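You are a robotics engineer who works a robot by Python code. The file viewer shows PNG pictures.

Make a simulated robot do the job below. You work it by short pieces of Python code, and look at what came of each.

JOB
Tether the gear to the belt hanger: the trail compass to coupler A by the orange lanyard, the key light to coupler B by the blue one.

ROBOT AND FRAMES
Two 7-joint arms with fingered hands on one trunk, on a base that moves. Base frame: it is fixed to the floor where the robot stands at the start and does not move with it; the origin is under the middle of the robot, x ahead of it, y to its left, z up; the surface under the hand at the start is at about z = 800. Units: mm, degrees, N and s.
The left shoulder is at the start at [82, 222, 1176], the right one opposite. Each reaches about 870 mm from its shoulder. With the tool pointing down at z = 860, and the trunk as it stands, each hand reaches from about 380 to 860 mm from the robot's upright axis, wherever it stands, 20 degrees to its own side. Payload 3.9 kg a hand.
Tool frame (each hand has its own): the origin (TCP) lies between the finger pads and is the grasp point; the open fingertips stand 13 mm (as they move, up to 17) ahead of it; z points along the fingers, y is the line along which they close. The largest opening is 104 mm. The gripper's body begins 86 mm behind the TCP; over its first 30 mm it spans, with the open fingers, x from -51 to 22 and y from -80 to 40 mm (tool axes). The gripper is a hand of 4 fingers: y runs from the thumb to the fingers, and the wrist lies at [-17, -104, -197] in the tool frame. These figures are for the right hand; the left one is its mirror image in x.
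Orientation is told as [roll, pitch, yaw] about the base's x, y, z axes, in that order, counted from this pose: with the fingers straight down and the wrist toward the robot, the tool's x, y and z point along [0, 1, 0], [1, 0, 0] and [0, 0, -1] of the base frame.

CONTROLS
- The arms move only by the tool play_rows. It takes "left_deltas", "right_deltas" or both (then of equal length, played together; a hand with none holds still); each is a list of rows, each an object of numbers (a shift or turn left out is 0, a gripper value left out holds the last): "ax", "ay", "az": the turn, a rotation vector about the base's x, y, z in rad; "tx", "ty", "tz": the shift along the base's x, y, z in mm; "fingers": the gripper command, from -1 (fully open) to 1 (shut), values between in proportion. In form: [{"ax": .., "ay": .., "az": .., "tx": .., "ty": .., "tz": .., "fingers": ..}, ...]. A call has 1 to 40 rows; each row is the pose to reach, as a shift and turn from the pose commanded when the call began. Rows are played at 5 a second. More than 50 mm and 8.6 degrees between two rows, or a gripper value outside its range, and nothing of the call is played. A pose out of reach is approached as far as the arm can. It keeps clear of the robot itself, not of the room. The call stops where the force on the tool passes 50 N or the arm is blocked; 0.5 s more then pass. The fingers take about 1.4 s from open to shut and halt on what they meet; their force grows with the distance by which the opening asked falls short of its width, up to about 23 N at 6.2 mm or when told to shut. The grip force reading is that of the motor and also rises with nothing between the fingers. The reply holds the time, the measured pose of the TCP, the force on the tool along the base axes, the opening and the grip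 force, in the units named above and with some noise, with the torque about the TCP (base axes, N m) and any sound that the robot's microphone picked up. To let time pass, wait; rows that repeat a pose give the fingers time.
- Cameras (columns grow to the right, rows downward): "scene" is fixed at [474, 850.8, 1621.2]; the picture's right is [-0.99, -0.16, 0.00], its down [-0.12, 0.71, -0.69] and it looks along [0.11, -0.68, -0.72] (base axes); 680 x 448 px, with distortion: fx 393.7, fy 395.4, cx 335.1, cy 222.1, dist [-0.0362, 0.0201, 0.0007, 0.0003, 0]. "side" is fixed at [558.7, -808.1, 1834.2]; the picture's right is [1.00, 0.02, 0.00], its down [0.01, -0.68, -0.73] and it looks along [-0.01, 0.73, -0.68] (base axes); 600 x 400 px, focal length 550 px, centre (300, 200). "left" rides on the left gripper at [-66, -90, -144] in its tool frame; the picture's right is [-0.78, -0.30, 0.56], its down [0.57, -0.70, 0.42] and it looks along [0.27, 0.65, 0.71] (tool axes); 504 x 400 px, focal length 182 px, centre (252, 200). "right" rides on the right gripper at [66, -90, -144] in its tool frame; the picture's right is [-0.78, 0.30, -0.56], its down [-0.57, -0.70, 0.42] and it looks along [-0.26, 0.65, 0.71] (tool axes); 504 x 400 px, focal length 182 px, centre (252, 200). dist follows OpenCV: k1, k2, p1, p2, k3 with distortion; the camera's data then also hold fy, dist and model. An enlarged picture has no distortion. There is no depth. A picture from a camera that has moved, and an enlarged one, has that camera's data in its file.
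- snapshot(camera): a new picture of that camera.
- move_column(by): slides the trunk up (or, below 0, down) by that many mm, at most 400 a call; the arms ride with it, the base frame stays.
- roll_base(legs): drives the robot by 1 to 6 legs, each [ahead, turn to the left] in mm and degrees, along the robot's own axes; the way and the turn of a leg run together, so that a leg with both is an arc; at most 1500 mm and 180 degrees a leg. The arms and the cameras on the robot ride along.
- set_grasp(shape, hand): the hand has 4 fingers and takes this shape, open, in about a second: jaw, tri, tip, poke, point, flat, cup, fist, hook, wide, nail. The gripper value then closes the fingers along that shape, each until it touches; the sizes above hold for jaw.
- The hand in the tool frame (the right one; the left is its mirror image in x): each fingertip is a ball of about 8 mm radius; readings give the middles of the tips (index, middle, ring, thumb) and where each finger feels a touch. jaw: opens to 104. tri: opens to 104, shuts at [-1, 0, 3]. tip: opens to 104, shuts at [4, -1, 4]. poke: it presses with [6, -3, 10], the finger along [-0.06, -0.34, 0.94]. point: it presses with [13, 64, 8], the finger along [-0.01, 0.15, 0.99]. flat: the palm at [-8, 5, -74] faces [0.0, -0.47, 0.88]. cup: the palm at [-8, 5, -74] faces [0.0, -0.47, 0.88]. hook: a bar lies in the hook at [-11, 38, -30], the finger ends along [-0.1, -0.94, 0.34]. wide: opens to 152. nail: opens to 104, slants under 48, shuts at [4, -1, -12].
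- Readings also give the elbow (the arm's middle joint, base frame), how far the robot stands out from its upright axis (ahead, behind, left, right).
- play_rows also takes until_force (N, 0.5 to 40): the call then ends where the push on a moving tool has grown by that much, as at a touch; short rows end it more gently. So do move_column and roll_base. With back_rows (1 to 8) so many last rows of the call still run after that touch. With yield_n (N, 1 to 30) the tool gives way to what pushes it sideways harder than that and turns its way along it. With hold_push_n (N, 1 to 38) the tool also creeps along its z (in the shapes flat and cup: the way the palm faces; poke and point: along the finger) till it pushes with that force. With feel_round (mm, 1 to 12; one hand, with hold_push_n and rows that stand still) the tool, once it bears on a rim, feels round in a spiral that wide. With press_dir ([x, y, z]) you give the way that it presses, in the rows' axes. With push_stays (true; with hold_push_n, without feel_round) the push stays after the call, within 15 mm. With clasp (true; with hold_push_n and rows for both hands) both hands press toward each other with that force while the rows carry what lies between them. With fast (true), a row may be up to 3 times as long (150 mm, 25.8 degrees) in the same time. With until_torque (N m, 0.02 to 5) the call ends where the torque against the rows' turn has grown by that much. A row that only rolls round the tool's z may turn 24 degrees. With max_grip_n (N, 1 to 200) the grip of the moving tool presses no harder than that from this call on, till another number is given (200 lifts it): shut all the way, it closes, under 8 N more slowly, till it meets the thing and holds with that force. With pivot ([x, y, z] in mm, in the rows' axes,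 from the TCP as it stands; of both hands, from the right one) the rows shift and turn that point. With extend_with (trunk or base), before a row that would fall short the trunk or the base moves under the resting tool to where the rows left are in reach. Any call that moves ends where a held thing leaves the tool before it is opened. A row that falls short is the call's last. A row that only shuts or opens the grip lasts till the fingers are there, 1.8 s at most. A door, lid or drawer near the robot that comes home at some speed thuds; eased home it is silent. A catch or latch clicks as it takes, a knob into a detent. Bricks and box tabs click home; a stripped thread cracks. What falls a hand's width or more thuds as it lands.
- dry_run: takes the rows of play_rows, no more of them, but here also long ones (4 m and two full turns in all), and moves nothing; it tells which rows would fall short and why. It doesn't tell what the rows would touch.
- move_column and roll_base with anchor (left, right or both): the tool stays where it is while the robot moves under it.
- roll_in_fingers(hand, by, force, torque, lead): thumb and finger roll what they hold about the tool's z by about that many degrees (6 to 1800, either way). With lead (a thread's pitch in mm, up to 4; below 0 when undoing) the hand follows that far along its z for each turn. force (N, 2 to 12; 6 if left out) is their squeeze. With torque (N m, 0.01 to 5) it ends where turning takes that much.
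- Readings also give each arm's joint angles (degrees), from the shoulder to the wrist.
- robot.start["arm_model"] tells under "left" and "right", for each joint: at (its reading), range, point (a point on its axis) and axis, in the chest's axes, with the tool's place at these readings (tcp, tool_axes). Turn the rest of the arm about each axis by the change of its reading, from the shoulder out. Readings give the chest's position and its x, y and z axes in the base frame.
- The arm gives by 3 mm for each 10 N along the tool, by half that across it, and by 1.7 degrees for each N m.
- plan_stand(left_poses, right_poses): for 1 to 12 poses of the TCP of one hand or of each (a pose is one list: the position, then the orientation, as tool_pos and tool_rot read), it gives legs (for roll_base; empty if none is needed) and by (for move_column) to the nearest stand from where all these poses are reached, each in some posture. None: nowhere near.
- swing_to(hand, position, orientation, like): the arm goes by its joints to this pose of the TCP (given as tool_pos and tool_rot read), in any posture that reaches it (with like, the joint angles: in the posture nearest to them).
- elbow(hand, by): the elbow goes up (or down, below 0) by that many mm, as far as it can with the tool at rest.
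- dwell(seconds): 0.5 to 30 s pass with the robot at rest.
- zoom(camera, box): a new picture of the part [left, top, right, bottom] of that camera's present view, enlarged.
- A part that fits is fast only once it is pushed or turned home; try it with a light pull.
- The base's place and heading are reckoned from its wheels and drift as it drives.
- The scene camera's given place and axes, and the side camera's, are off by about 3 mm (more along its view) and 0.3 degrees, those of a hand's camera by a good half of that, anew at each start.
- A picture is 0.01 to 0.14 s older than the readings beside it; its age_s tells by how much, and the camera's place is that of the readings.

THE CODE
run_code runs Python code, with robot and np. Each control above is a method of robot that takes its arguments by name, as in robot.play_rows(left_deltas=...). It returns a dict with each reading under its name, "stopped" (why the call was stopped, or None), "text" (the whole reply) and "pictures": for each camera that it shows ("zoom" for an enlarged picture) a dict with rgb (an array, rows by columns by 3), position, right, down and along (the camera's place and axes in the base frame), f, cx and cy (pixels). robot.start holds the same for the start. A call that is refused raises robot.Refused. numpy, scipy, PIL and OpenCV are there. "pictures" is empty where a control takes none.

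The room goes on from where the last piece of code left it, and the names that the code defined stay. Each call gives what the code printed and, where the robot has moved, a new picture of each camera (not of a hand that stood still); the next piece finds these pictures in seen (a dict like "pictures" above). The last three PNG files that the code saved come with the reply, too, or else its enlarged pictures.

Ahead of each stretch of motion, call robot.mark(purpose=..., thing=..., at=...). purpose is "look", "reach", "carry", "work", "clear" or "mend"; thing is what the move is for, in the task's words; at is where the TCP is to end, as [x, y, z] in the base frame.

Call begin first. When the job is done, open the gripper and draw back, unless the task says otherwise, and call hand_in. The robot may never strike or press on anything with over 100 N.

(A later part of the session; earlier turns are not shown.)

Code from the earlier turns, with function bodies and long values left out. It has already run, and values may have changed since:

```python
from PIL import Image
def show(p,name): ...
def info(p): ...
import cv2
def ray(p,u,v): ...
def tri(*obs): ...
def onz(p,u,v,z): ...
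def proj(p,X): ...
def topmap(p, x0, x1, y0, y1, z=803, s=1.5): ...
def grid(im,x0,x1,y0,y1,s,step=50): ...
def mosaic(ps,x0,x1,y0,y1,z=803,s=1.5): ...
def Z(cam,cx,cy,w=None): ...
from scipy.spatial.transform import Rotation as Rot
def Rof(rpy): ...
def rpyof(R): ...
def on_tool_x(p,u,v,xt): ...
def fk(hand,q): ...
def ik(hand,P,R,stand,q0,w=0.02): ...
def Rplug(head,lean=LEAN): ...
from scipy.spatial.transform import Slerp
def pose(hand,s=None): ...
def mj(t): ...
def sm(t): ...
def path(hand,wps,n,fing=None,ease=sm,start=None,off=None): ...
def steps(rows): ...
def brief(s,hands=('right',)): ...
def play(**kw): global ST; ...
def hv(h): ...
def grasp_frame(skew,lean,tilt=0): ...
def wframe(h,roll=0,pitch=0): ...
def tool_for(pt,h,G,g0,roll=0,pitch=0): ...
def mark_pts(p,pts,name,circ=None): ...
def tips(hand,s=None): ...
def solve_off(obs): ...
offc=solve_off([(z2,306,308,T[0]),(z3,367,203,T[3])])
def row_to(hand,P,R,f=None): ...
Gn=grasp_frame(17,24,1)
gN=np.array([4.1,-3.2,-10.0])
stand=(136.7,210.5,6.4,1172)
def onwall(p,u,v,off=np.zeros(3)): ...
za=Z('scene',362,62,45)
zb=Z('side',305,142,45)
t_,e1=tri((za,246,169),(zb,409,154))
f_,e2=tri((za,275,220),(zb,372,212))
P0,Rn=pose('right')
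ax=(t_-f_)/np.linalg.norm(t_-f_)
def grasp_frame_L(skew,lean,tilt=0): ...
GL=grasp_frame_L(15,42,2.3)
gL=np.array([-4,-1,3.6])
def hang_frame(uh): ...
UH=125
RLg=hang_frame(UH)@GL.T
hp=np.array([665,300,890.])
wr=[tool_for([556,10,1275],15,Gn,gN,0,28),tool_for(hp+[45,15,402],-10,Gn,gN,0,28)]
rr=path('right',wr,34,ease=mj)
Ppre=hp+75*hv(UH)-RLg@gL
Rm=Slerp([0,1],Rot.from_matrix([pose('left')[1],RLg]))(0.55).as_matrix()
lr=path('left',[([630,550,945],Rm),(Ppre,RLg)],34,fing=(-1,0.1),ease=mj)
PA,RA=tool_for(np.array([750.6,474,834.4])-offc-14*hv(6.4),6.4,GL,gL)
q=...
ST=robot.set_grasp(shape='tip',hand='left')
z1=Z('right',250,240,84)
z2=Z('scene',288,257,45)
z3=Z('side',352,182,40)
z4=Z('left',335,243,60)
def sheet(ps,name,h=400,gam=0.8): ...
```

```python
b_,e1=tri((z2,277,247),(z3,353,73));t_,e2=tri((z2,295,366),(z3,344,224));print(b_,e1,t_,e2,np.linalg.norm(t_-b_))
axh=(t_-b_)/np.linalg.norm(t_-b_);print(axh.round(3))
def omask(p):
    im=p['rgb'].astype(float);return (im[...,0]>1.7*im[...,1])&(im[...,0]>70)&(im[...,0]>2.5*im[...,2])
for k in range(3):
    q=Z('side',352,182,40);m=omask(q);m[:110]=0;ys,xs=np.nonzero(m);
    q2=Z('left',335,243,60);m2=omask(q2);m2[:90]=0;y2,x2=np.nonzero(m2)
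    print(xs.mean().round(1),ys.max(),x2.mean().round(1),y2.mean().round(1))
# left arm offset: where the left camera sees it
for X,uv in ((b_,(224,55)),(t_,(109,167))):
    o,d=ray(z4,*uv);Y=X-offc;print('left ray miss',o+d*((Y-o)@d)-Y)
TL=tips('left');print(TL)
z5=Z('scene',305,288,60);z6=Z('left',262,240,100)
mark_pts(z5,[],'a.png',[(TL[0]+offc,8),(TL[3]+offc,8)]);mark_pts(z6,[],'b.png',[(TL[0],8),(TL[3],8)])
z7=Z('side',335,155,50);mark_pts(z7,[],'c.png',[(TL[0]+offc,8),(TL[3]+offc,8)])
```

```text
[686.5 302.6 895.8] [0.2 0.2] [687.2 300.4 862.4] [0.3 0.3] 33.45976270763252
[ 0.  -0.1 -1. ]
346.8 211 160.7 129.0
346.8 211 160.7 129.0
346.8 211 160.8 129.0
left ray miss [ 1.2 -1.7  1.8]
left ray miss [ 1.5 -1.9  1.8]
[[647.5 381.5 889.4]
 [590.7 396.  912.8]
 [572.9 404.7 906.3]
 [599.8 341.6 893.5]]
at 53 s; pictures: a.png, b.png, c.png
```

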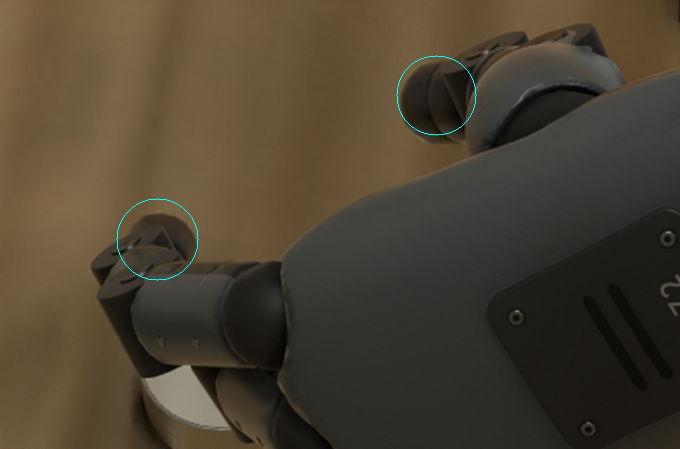

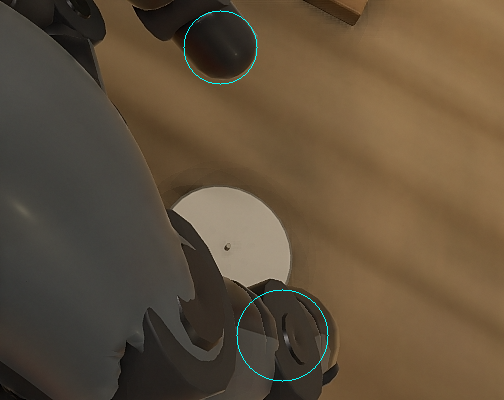

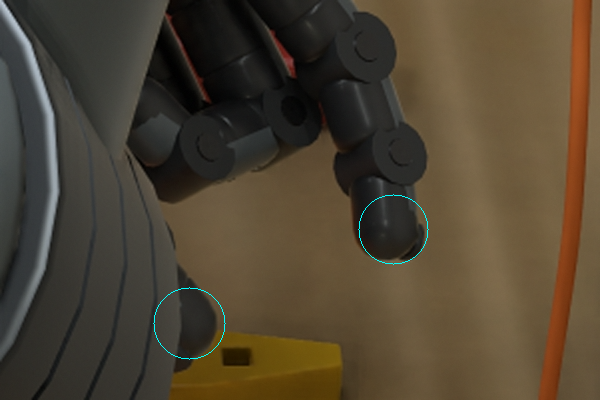

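```python
offL=solve_off([(z5,160,253,TL[0]),(z5,441,103,TL[3]),(z7,387,228,TL[0]),(z7,182,322,TL[3])]);print(offL)
def frame_from(a,u):
    a=a/np.linalg.norm(a);u=u-a*(u@a);u/=np.linalg.norm(u);return np.c_[a,np.cross(u,a),u]
W=frame_from(axh,hv(UH));RLg=W@GL.T
tgt=b_-offL+13.5*axh-0.5*W[:,2];PLg=tgt-RLg@gL;print(tgt,PLg)
lr=path('left',[(PLg+32*W[:,2],RLg),(PLg,RLg)],11,fing=(0.1,0.42));print(steps(lr))
robot.mark(purpose='reach',thing='orange lanyard, free plug',at=[float(v) for v in PLg])
play(left_deltas=lr);brief(ST,('left',));TL=tips('left');print(TL,(TL[0]+TL[3])/2)
z5=Z('scene',290,262,45);z6=Z('left',262,240,84);z7=Z('side',352,180,40)
mark_pts(z5,[],'a.png',[(TL[0]+offL,8),(TL[3]+offL,8)]);mark_pts(z6,[],'b.png',[(TL[0],8),(TL[3],8)]);mark_pts(z7,[],'c.png',[(TL[0]+offL,8),(TL[3]+offL,8)])
```

```text
[ 7.4 -0.6 -2. ]
[679.7 301.9 884.3] [676.4 306.1 883.3]
(np.float64(11.8), np.float64(0.9))
t 55.4 stopped: None
left pos [675.7, 305.5, 881.8] rot [-50.7, 11.6, 46.4] F [-0.3, 0.4, -0.3] M [0.04, -0.04, 0.02] gap 32.4 grip 0.0
   tips [[-8.7, 22.8, 3.8], [11.8, -3.3, -46.3], [29.7, -6.5, -52.7], [0.0, -23.8, 2.8]] q [1.1, 12.9, -35.7, 119.1, -13.0, -65.8, 104.0] elbow [206.0, 486.3, 888.5]
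  > right_touch: [[5.0, 3.5, -8.8], -, -, [2.9, -8.7, -9.1]]
  > left joints allow a turn about the tool's z of: [360.0, -40.0]
[[697.8 316.5 881.5]
 [644.9 336.  902.2]
 [629.6 343.5 893.3]
 [660.9 286.9 884.8]] [679.4 301.7 883.2]
at 55 s; pictures: scene, left, side, a.png, b.png, c.png
```

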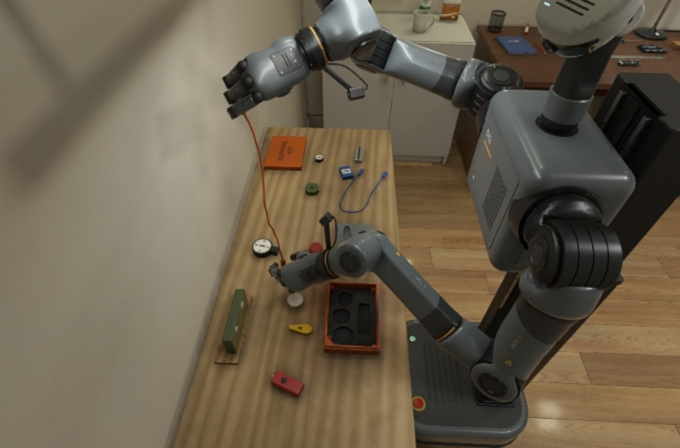

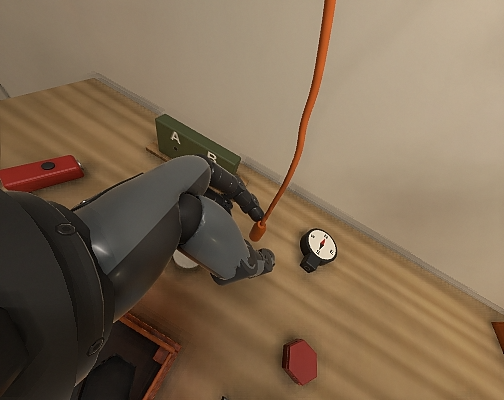

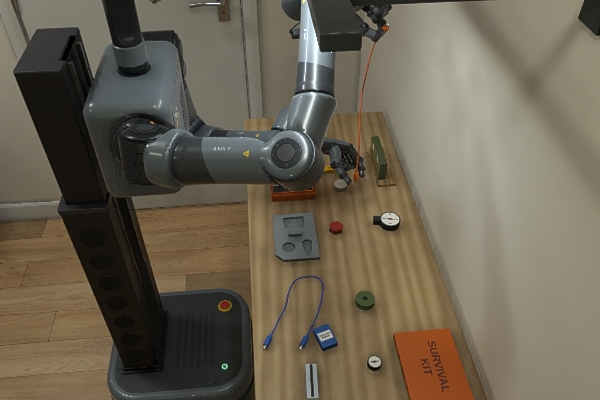

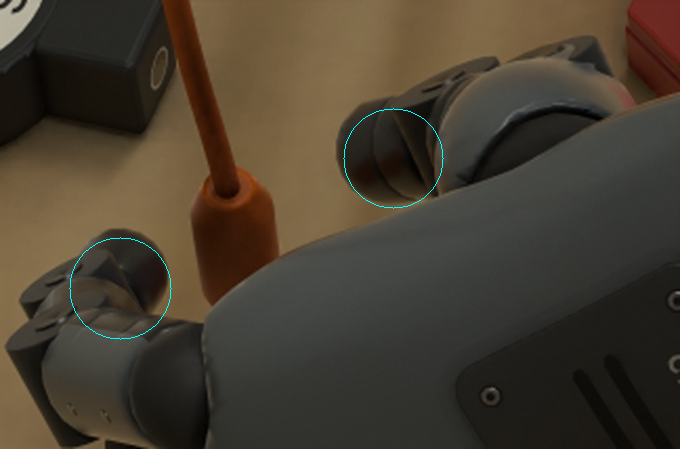

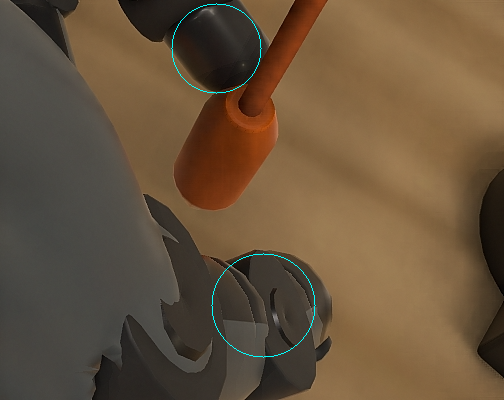

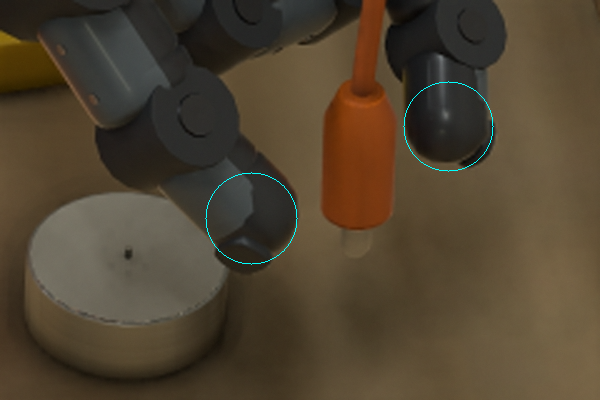

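```python
bi,e1=tri((z5,120,276),(z7,444,121));bt,e2=tri((z5,386,146),(z7,254,212));pb,e3=tri((z5,227,190),(z7,364,91))
print(bi,e1,bt,e2,pb,e3,np.linalg.norm(bi-bt))
print('off idx',bi-TL[0],'off thumb',bt-TL[3])
mid=(bi+bt)/2;pc=pb+13.5*axh
print('plug point - mid in (ahead,left,up):',W.T@(pc-mid),' tips rel',W.T@(bi-mid))
for k in range(3):
    q2=Z('left',262,240,84);m2=omask(q2);m2[:130]=0;m2[215:]=0;m2[:,300:]=0;m2[:,:165]=0;y2,x2=np.nonzero(m2);print(x2.mean().round(1),y2.mean().round(1))
```

```text
[704.7 315.  881.4] [0.5 0.5] [669.1 285.6 884.9] [0.3 0.3] [688.7 306.3 895.4] [0.2 0.2] 46.289827921250925
off idx [ 6.9 -1.4 -0.1] off thumb [ 8.2 -1.2  0. ]
plug point - mid in (ahead,left,up): [ 0.9 -4.6  3. ]  tips rel [  1.1 -23.    1.9]
220.2 164.6
220.2 164.7
220.3 164.6
at 55 s; pictures: 126_zoom.png, 127_zoom.png, 128_zoom.png
```

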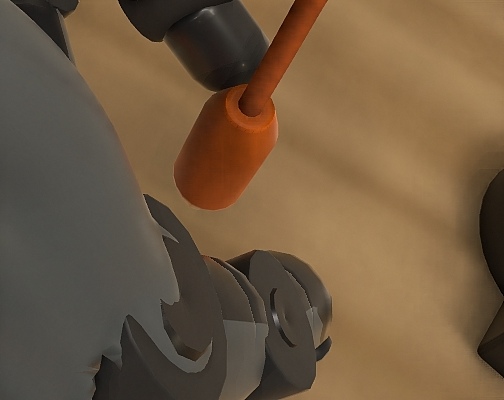

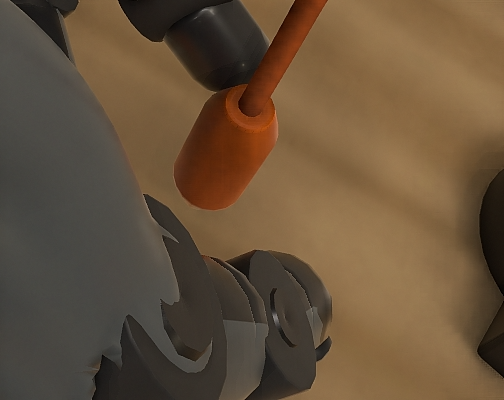

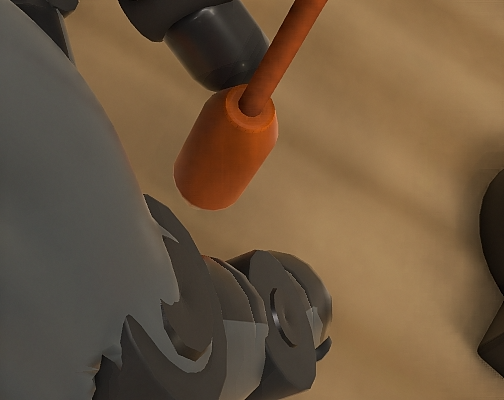

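```python
ST=robot.dwell(seconds=0.6);brief(ST,('right',))
z5=Z('scene',290,262,45);z7=Z('side',352,180,40);z6=Z('left',262,240,84)
```

```text
t 56.0 stopped: None
right pos [720.5, 314.3, 1289.5] rot [-50.9, -14.1, 69.9] F [0.1, -0.2, 0.6] M [0.0, 0.01, 0.02] gap 4.6 grip 3.9
   tips [[7.8, 6.7, -11.8], [-10.5, -3.0, -55.4], [-29.8, -6.0, -61.7], [1.1, -13.9, -13.3]] q [87.9, 43.7, -37.0, 99.9, -130.7, 77.6, 172.5] elbow [528.7, -66.8, 1237.6]
  > right_touch: [[4.8, 3.5, -8.8], -, -, [2.3, -9.6, -9.1]]
at 56 s; pictures: scene, side, 130_zoom.png, 131_zoom.png, 132_zoom.png
```

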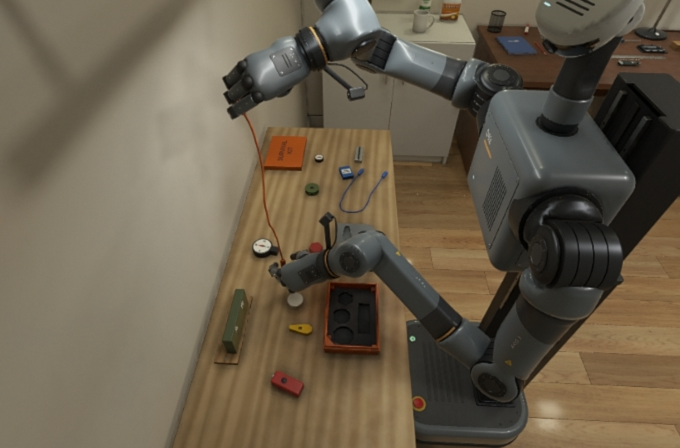

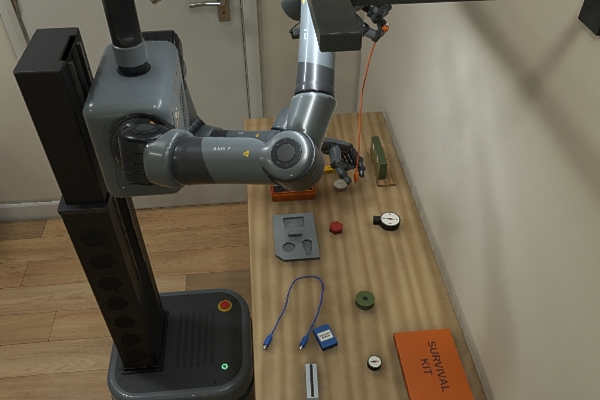

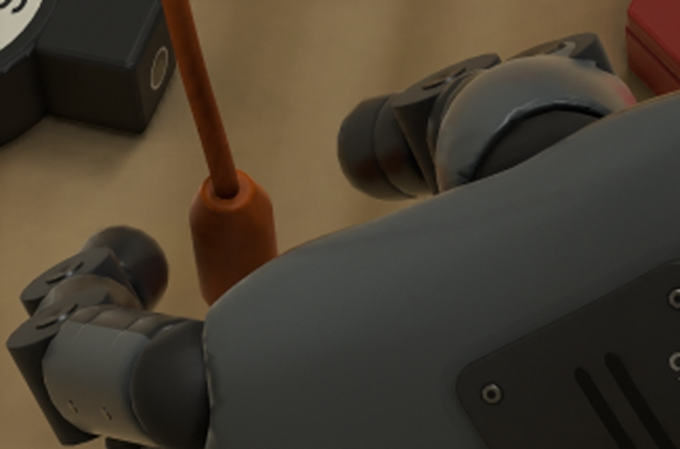

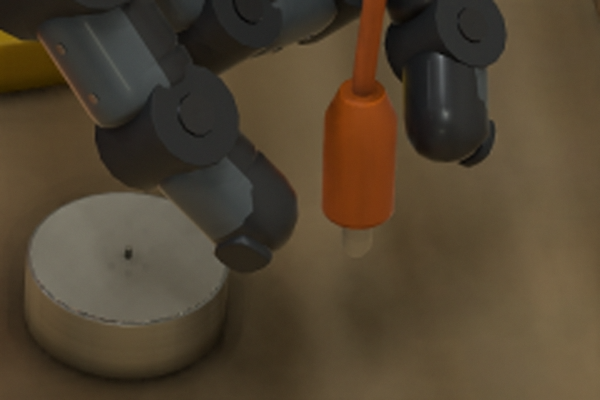

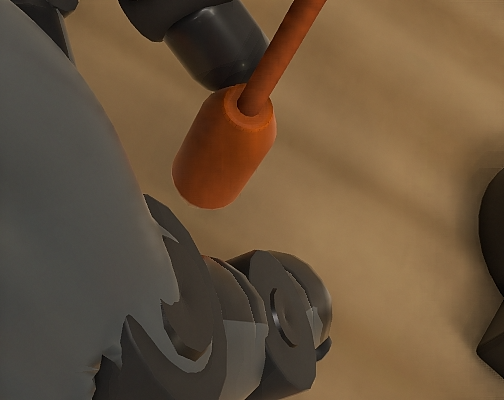

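```python
d=W@np.array([0.6,-4.6,2.6])
def R_(d,**k): return dict(tx=float(d[0]),ty=float(d[1]),tz=float(d[2]),**k)
rows=[R_(0.5*d,fingers=0.46),R_(d,fingers=0.52),R_(d,fingers=0.6),R_(d,fingers=0.7),R_(d,fingers=1),R_(d,fingers=1),R_(d,fingers=1)]
play(left_deltas=rows,max_grip_n=16);brief(ST,('left','right'));TL=tips('left');print(TL)
z5=Z('scene',290,262,45);z7=Z('side',352,180,40);z6=Z('left',262,240,84)
```

```text
t 58.5 stopped: None
left pos [677.4, 310.7, 882.8] rot [-50.7, 11.6, 46.3] F [-0.4, -0.1, -0.5] M [-0.01, -0.01, 0.02] gap 12.3 grip 15.6
   tips [[-8.4, 9.2, 3.2], [11.4, -2.8, -57.4], [30.4, -5.9, -64.3], [1.5, -10.9, 1.8]] q [1.3, 13.1, -35.0, 118.9, -12.2, -65.5, 103.6] elbow [206.9, 491.4, 889.3]
right pos [720.6, 314.2, 1289.5] rot [-50.9, -14.1, 69.9] F [-0.4, 0.4, 0.0] M [0.01, -0.01, -0.01] gap 4.6 grip 4.1
   tips [[7.8, 6.7, -11.8], [-10.5, -3.0, -55.4], [-29.8, -6.0, -61.7], [1.1, -13.9, -13.3]] q [87.9, 43.7, -37.0, 99.9, -130.7, 77.6, 172.5] elbow [528.7, -66.8, 1237.6]
  > left_touch: [[-4.8, 6.1, 2.9], -, -, [-1.4, -6.0, 1.8]]
  > right_touch: [[4.9, 2.7, -9.4], -, -, [3.0, -8.7, -9.5]]
  > left joints allow a turn about the tool's z of: [360.0, -40.0]
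[[689.9 312.5 885.3]
 [642.  348.4 910.3]
 [625.9 356.7 900.8]
 [670.  302.3 882.7]]
at 59 s; pictures: scene, left, side, 135_zoom.png, 136_zoom.png, 137_zoom.png
```

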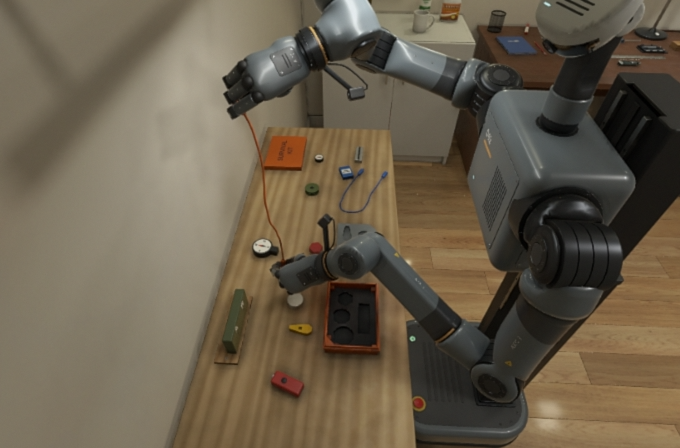

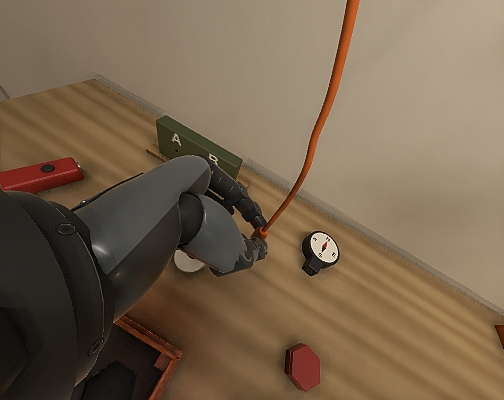

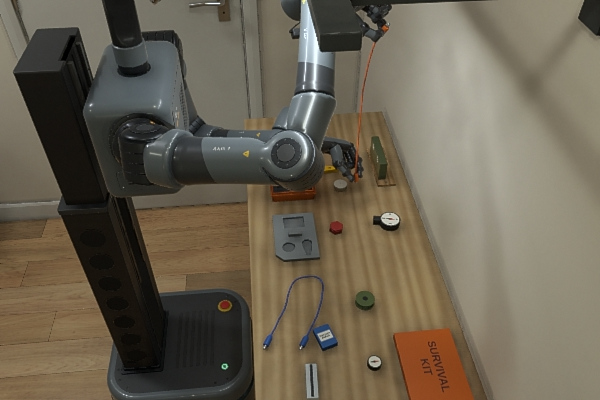

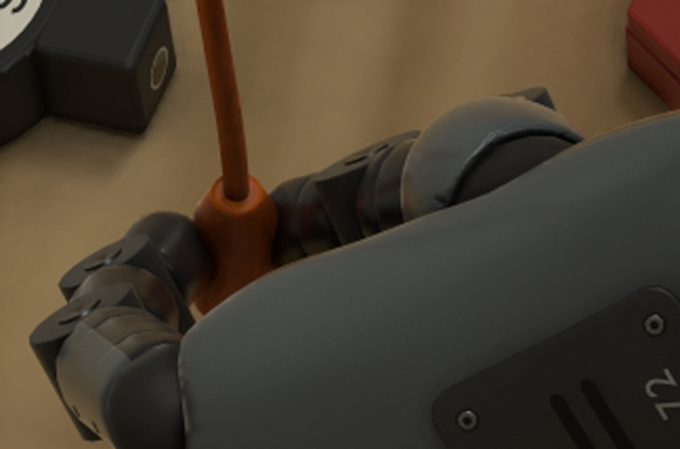

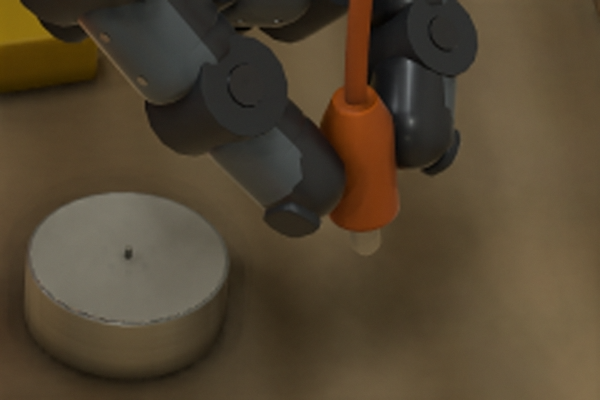

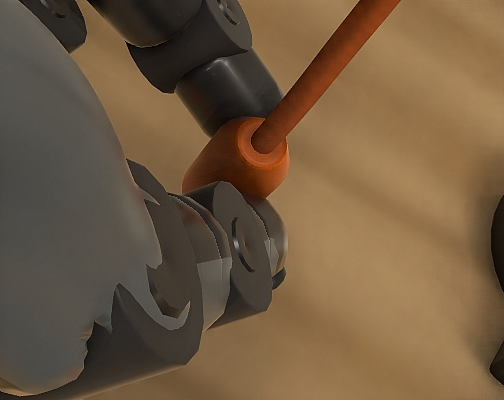

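```python
pb,e=tri((z5,236,191),(z7,357,99));o,d=ray(z7,366,241)
bq=(o-pb)@d;disc=bq*bq-((o-pb)@(o-pb)-33.5**2);sol=[o+d*(-bq+s*np.sqrt(disc)) for s in (1,-1)]
pt=max(sol,key=lambda X:(pb-X)[2]);aw=(pt-pb)/33.5;print(pb,e,pt,aw.round(3))
offL=np.array([7.5,-1.3,-0.3])
PL,RL=pose('left');aT=RL.T@aw;tipT=RL.T@(pt+2.5*aw-offL-PL);print('axis tool',aT.round(3),'planned',GL[:,0].round(3),'tip tool',tipT)
def frameT(a,Gref):
    l=Gref[:,1]-a*(a@Gref[:,1]);l/=np.linalg.norm(l);return np.c_[a,l,np.cross(a,l)]
GL2=frameT(aT,GL)
Ac=np.array([750.6,474,834.4]);Bc=np.array([757.3,414.4,834.4]);HH=6.4
PA,RA=tool_for(Ac-offL-22*hv(HH)+[0,0,1],HH,GL2,tipT);print(PA,rpyof(RA))
Rm=Slerp([0,1],Rot.from_matrix([RL,RA]))([0.5,0.9]).as_matrix()
wl=[([680,400,895],Rm[0]),(PA+[-12,-10,22],Rm[1]),(PA,RA)]
lr=path('left',wl,28)
GR=frameT(np.array([-0.94,0.32,-0.1])/np.linalg.norm([-0.94,0.32,-0.1]),Gn);gR=np.array([4.1,-3.6,-7.5])
print(np.round(pose('right')[1]@GR,2))
wr=[tool_for([655,265,1170],-12,GR,gR,0,45),tool_for([610,215,1030],-15,GR,gR,0,25)]
rr=path('right',wr,28);print(steps(lr),steps(rr))
print(robot.dry_run(right_deltas=rr,left_deltas=lr)['text'])
def at(hand,row,pT):
    P0,Rs=pose(hand);return P0+[row['tx'],row['ty'],row['tz']]+Rot.from_rotvec([row['ax'],row['ay'],row['az']]).as_matrix()@Rs@pT
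for k in range(0,28,3):
    a1=at('left',lr[k],tipT-36*aT);a2=at('right',rr[k],gR-13*GR[:,0]);print(k,a1,a2,np.linalg.norm(a1-a2).round(0),'camL',at('left',lr[k],np.array([-66,-90,-144.])),'camR',at('right',rr[k],np.array([66,-90,-144.])))
```

```text
[687.6 305.4 894.3] [0.3 0.3] [691.2 305.4 861. ] [ 0.1  0.  -1. ]
axis tool [0.7 0.3 0.7] planned [0.7 0.2 0.7] tip tool [13.1  6.5 20.5]
[696.8 471.  841.2] [ 40.6 -11.6 -67.4]
[[ 0.5  0.2 -0.8]
 [-0.1  1.   0.1]
 [ 0.8 -0.   0.5]]
(np.float64(9.5), np.float64(7.6)) (np.float64(16.8), np.float64(2.2))
every row is in reach
left fingertips at the last pose, as now bent (base frame): [[697.0, 459.0, 835.0], [666.0, 472.0, 889.0], [672.0, 482.0, 906.0], [695.0, 482.0, 838.0]]
right fingertips at the last pose, as now bent (base frame): [[610.0, 226.0, 1035.0], [605.0, 210.0, 1080.0], [616.0, 198.0, 1092.0], [604.0, 204.0, 1036.0]]
0 [680.  307.2 894.8] [ 704.1  314.  1278.3] 384.0 camL [ 585.6  315.9 1040.3] camR [ 542.8  275.6 1305.4]
3 [679.4 315.  897.6] [ 697.7  309.2 1267.1] 370.0 camL [ 580.8  318.7 1040.5] camR [ 536.9  271.4 1297.4]
6 [678.1 331.2 901.2] [ 684.8  299.4 1243.3] 344.0 camL [ 570.1  326.  1037.1] camR [ 525.1  262.7 1280.3]
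9 [676.3 353.8 902.5] [ 667.7  285.7 1209.4] 314.0 camL [ 554.1  341.  1025.3] camR [ 510.1  250.4 1255.7]
12 [674.2 380.4 900.3] [ 649.3  269.9 1168.7] 291.0 camL [ 536.1  366.6 1004.7] camR [ 495.   236.1 1225.9]
15 [672.5 408.8 893.4] [ 632.1  253.9 1126.2] 282.0 camL [521.  403.2 978.1] camR [ 483.9  220.9 1198.1]
18 [672.  435.6 877.4] [ 617.5  239.4 1086.2] 292.0 camL [512.6 444.9 945.8] camR [ 476.7  206.8 1171.8]
21 [673.4 455.1 860.4] [ 606.9  227.9 1053.5] 305.0 camL [511.8 480.1 918.6] camR [ 473.   195.2 1149.5]
24 [681.2 465.5 843.1] [ 600.7  220.6 1032. ] 320.0 camL [520.1 502.  896.7] camR [ 471.7  187.7 1134.5]
27 [685.5 468.8 835.7] [ 598.6  218.  1024.5] 326.0 camL [524.9 509.3 888. ] camR [ 471.5  185.  1129.2]
at 59 s; pictures: scene, side
```

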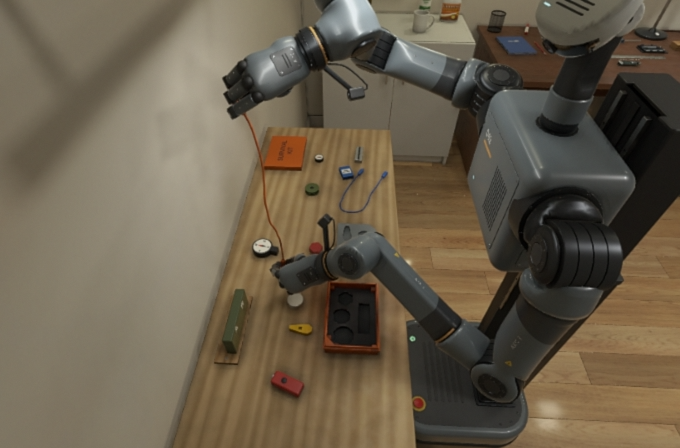

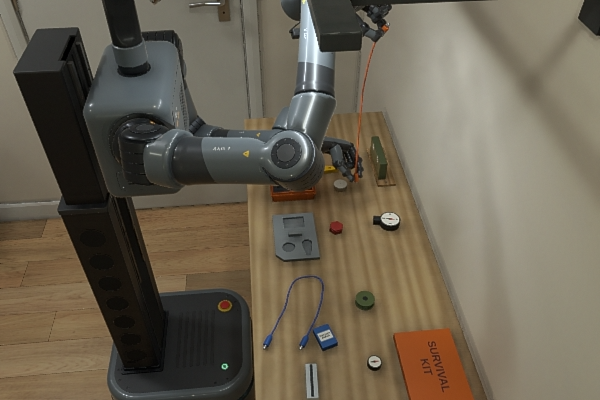

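```python
wr=[tool_for([655,270,1165],-12,GR,gR,0,45),tool_for([615,238,1015],-15,GR,gR,0,25)]
rr=path('right',wr,28)
robot.mark(purpose='carry',thing='orange lanyard to coupler A',at=[float(v) for v in PA])
play(left_deltas=lr,right_deltas=rr);brief(ST,('left','right'))
def Zat(cam,X,w):
    p=robot.snapshot(camera=cam)['pictures'][cam];u,v=proj(p,X);return Z(cam,u,v,w)
X=Ac-20*hv(HH)
z5=Zat('scene',X,42);z7=Zat('side',X,36);z6=Zat('right',X-offc,60)
Image.fromarray(z5['rgb']).save('a.png');Image.fromarray(z7['rgb']).save('b.png');Image.fromarray(z6['rgb']).save('c.png')
```

```text
t 64.5 stopped: None
left pos [696.7, 470.1, 839.4] rot [40.4, -11.4, -67.7] F [-0.2, 0.7, -0.1] M [0.0, 0.01, 0.02] gap 12.0 grip 16.2
   tips [[-8.4, 9.2, 3.2], [10.3, -1.4, -58.0], [30.5, -3.7, -63.7], [0.6, -12.3, 1.8]] q [25.3, 72.7, -59.5, 109.5, -2.1, -6.7, 21.4] elbow [252.0, 710.6, 1091.1]
right pos [620.8, 237.4, 1010.3] rot [-18.0, -6.9, 57.8] F [-0.2, 0.0, -0.3] M [0.03, 0.01, 0.04] gap 4.4 grip 3.3
   tips [[7.8, 6.7, -11.8], [-10.9, -4.3, -55.2], [-30.2, -5.0, -61.7], [1.1, -13.9, -13.3]] q [30.9, 29.0, -17.0, 126.2, -142.7, 90.7, 172.5] elbow [426.2, -96.6, 971.2]
  > left_touch: [[-7.0, 5.8, 3.0], -, -, [-1.6, -6.9, 1.8]]
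  > right_touch: [[5.2, 1.4, -9.4], -, -, [2.3, -8.7, -9.7]]
  > left joints allow a turn about the tool's z of: [270.0, -70.0]
  > right joints allow a turn about the tool's z of: [10.0, -360.0]
at 65 s; pictures: scene, right, left, side, a.png, b.png, c.png
```

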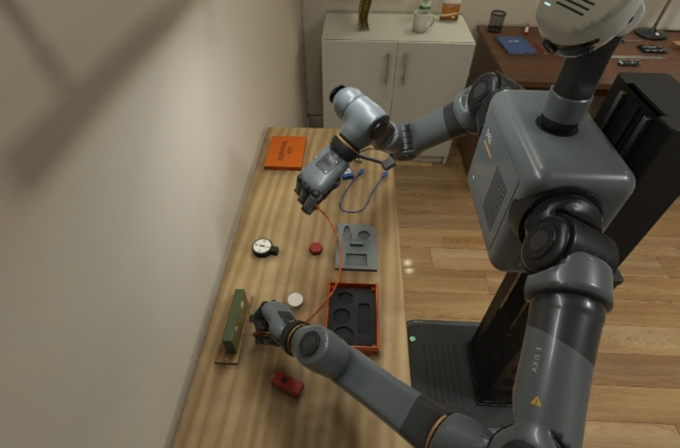

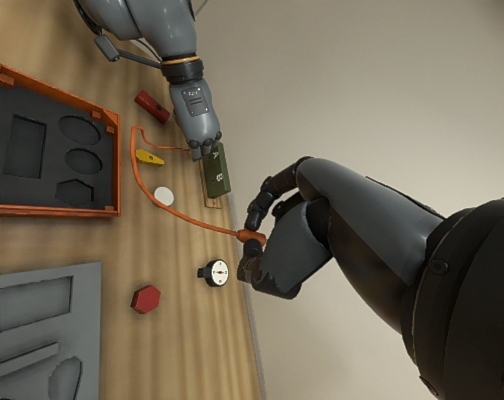

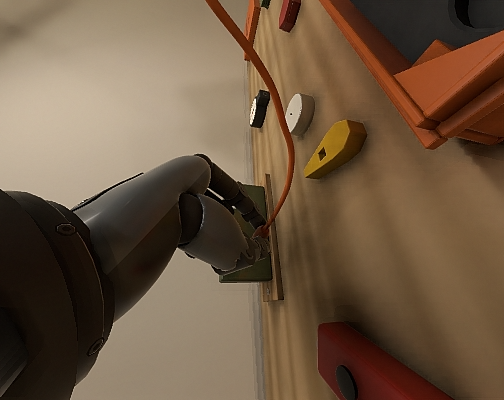

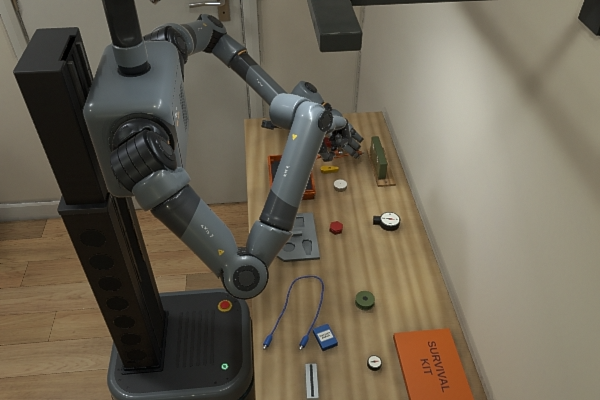

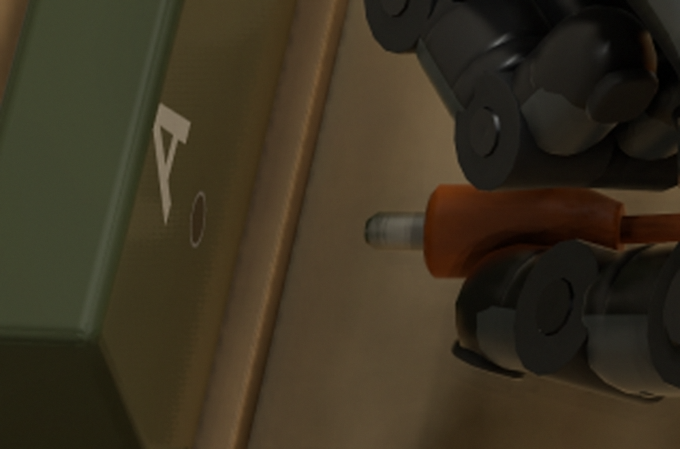

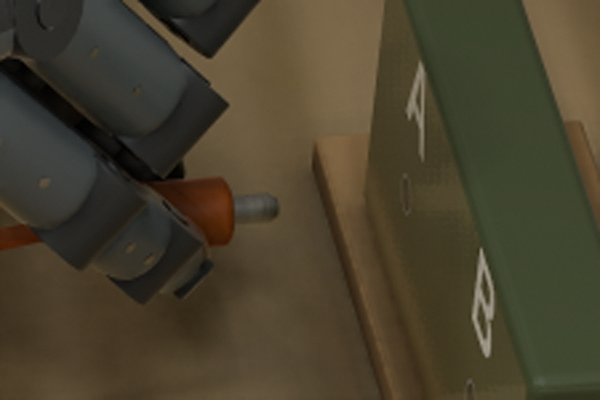

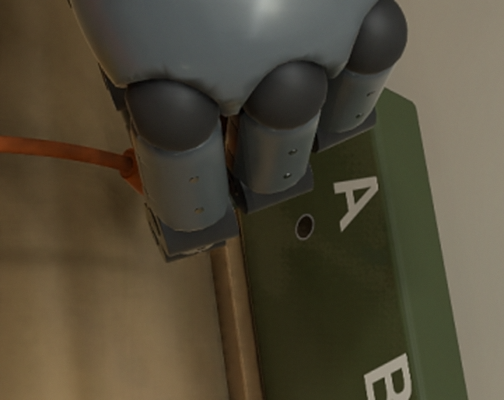

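```python
def axis2(pA,a1,a2,pB,b1,b2):
    n1=np.cross(ray(pA,*a1)[1],ray(pA,*a2)[1]);n2=np.cross(ray(pB,*b1)[1],ray(pB,*b2)[1]);a=np.cross(n1,n2);a/=np.linalg.norm(a)
    return a
PROF=[(0,0.8),(0.8,2.0),(2.5,2.6),(9.5,2.6),(9.5,5.7),(10.3,6.5),(29.5,6.5),(36.5,3.6)]
def draw_plug(p,tip,a,name,extra=(),scale=2):
    im=cv2.resize((255*(p['rgb']/255.)**0.7).astype(np.uint8),None,fx=scale,fy=scale,interpolation=cv2.INTER_CUBIC)
    v=tip-p['position'];s=np.cross(a,v);s/=np.linalg.norm(s);w=np.cross(a,s)
    f=lambda X:((proj(p,X)+0.5)*scale-0.5)
    for sg in (1,-1):
        pts=np.array([f(tip-a*t+sg*s*r) for t,r in PROF]);cv2.polylines(im,[np.round(pts).astype(np.int32)],False,(0,255,255),1)
    for t,r in ((10.3,6.5),(36.5,3.6)):
        pts=np.array([f(tip-a*t+r*(np.cos(h)*s+np.sin(h)*w)) for h in np.linspace(0,2*np.pi,40)]);cv2.polylines(im,[np.round(pts).astype(np.int32)],False,(0,255,0),1)
    for X in extra:
        u,v=f(X);cv2.drawMarker(im,(int(round(u)),int(round(v))),(255,0,255),cv2.MARKER_CROSS,11,1)
    if name:Image.fromarray(im).save(name)
    return im
def angs(a): return np.round([np.degrees(np.arctan2(a[1],a[0])),np.degrees(np.arcsin(a[2]))],1)
tip,e=tri((z5,364,231.5),(z7,279,207));Ac2,e2=tri((z5,198,219.5),(z7,406,194.5));print(tip,e,Ac2,e2)
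a=axis2(z5,(364,231.5),(618,227),z7,(279,207),(152,215.5));a*=np.sign(a[0]);print(angs(a))
WH=wframe(HH);print('tip - socket (ahead,left,up)',WH.T@(tip-Ac2))
draw_plug(z5,tip,a,'a.png',[Ac2]);draw_plug(z7,tip,a,'b.png',[Ac2]);
print('hanger heading',np.degrees(np.arctan2(Bc[0]-Ac[0],Ac[1]-Bc[1])))
```

```text
[727.2 471.6 833. ] [0.3 0.3] [750.6 474.2 834.2] [0.3 0.3]
[ 9.5 -1.9]
tip - socket (ahead,left,up) [-23.6  -0.   -1.2]
hanger heading 6.414040067489345
at 65 s; pictures: a.png, b.png
```

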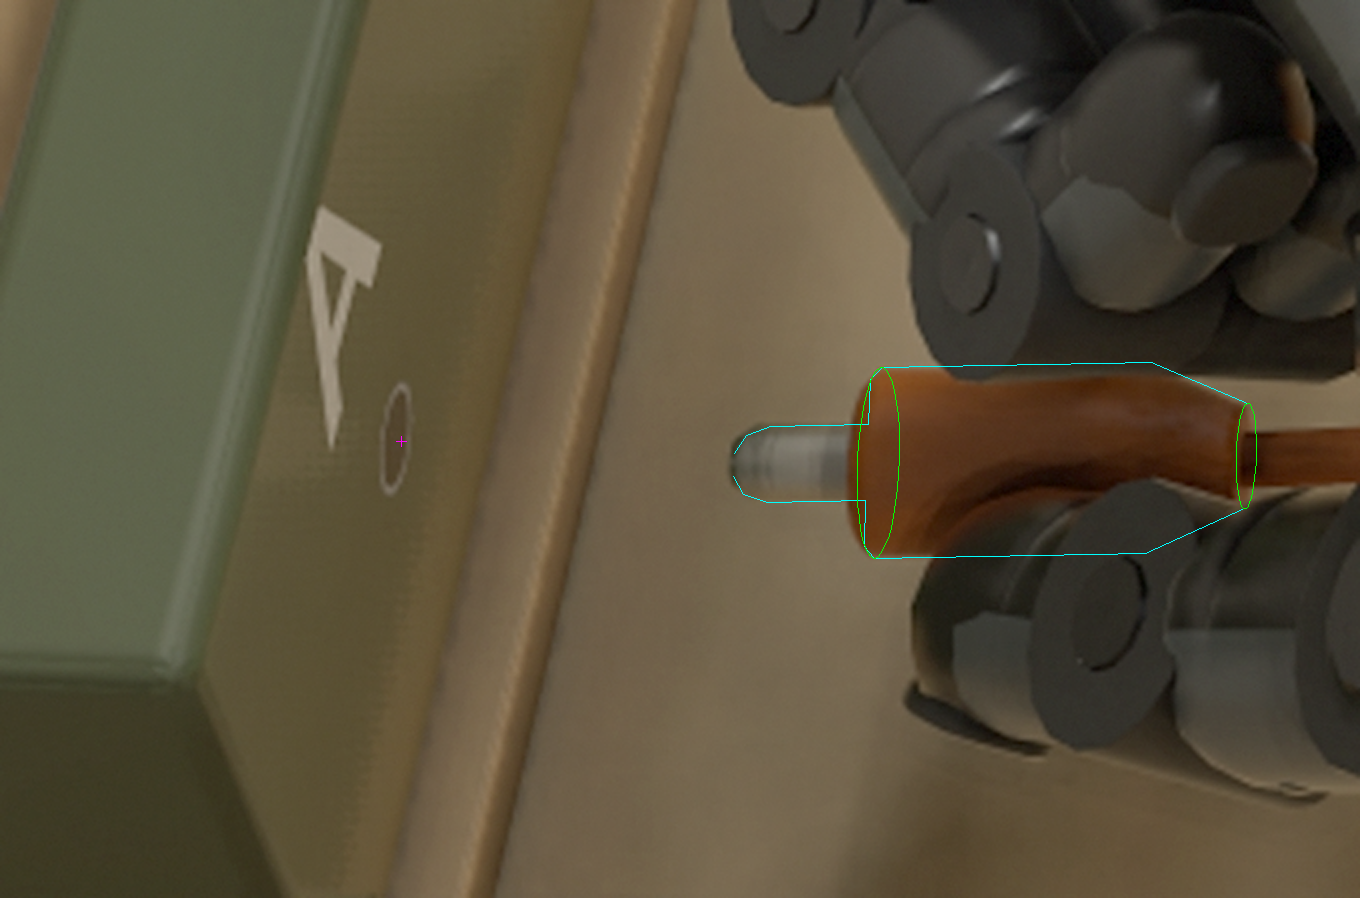

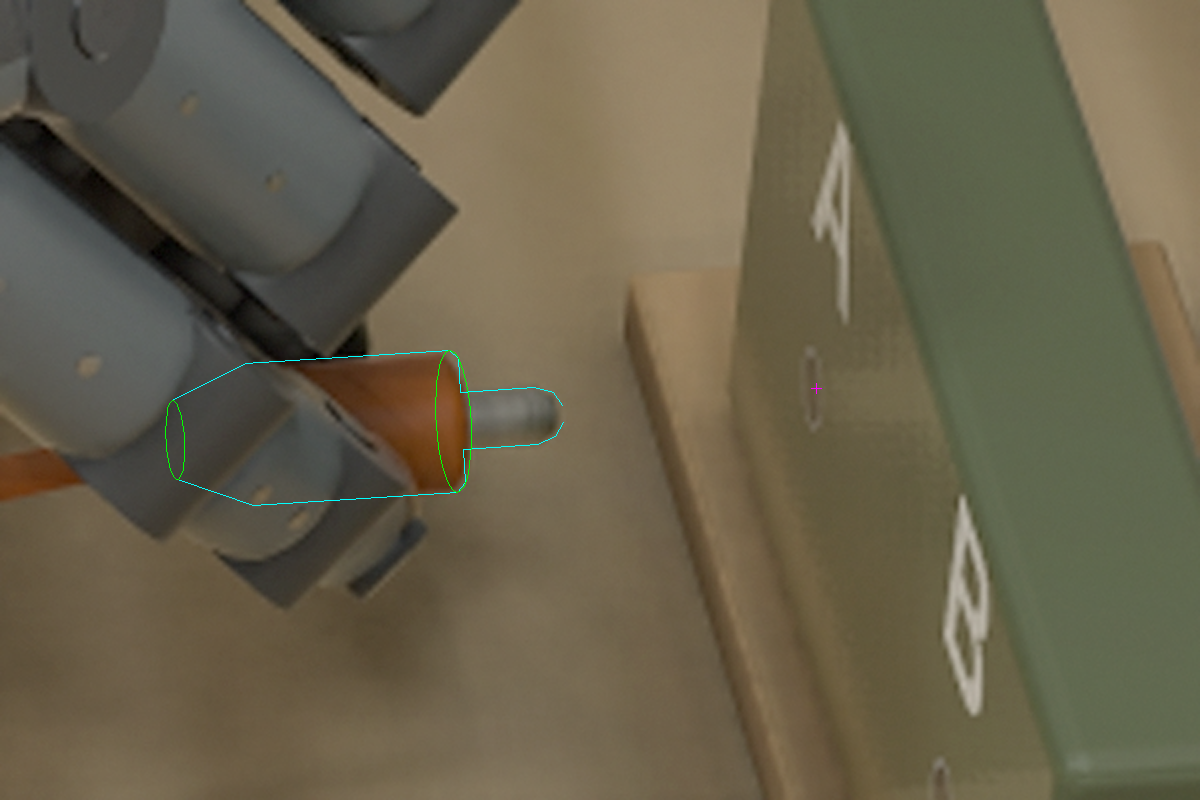

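```python
def rot_between(a,b):
    c=np.cross(a,b);n=np.linalg.norm(c);return c/n*np.arctan2(n,a@b) if n>1e-9 else np.zeros(3)
def tip_rows(hand,tipR,d,rv,n,ease=sm):
    P0,_=pose(hand);rows=[]
    for k in range(1,n+1):
        u=ease(k/n);R=Rot.from_rotvec(rv*u).as_matrix();t=tipR+d*u+R@(P0-tipR)-P0
        rows.append(dict(tx=float(t[0]),ty=float(t[1]),tz=float(t[2]),ax=float(rv[0]*u),ay=float(rv[1]*u),az=float(rv[2]*u)))
    return rows
d=Ac2-3*hv(HH)-tip
rows=tip_rows('left',tip-offL,d,rot_between(a,hv(HH)),7)
robot.mark(purpose='carry',thing='orange lanyard to coupler A',at=[float(v) for v in pose('left')[0]+d+12*hv(HH)])
play(left_deltas=rows);brief(ST,('left',))
X=Ac-12*hv(HH)
z5=Zat('scene',X,36);z7=Zat('side',X,30)
draw_plug(z5,Ac2-3*hv(HH),hv(HH),'a.png',[Ac2]);draw_plug(z7,Ac2-3*hv(HH),hv(HH),'b.png',[Ac2]);
```

```text
t 66.4 stopped: None
left pos [716.9, 474.6, 840.5] rot [42.2, -11.7, -70.6] F [0.4, -0.2, 0.0] M [-0.01, 0.02, 0.0] gap 13.0 grip 15.8
   tips [[-7.8, 10.5, 3.5], [10.3, -1.4, -58.0], [30.5, -3.7, -63.7], [0.1, -11.1, 1.8]] q [28.4, 71.0, -61.2, 104.4, -1.5, -1.6, 19.4] elbow [265.8, 709.4, 1087.0]
  > left_touch: [[-6.2, 6.3, 3.0], -, -, [-2.8, -6.1, 2.7]]
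  > right_touch: [[4.8, 2.4, -9.4], -, -, [2.2, -9.0, -8.4]]
  > left joints allow a turn about the tool's z of: [260.0, -70.0]
at 66 s; pictures: scene, left, side, a.png, b.png
```

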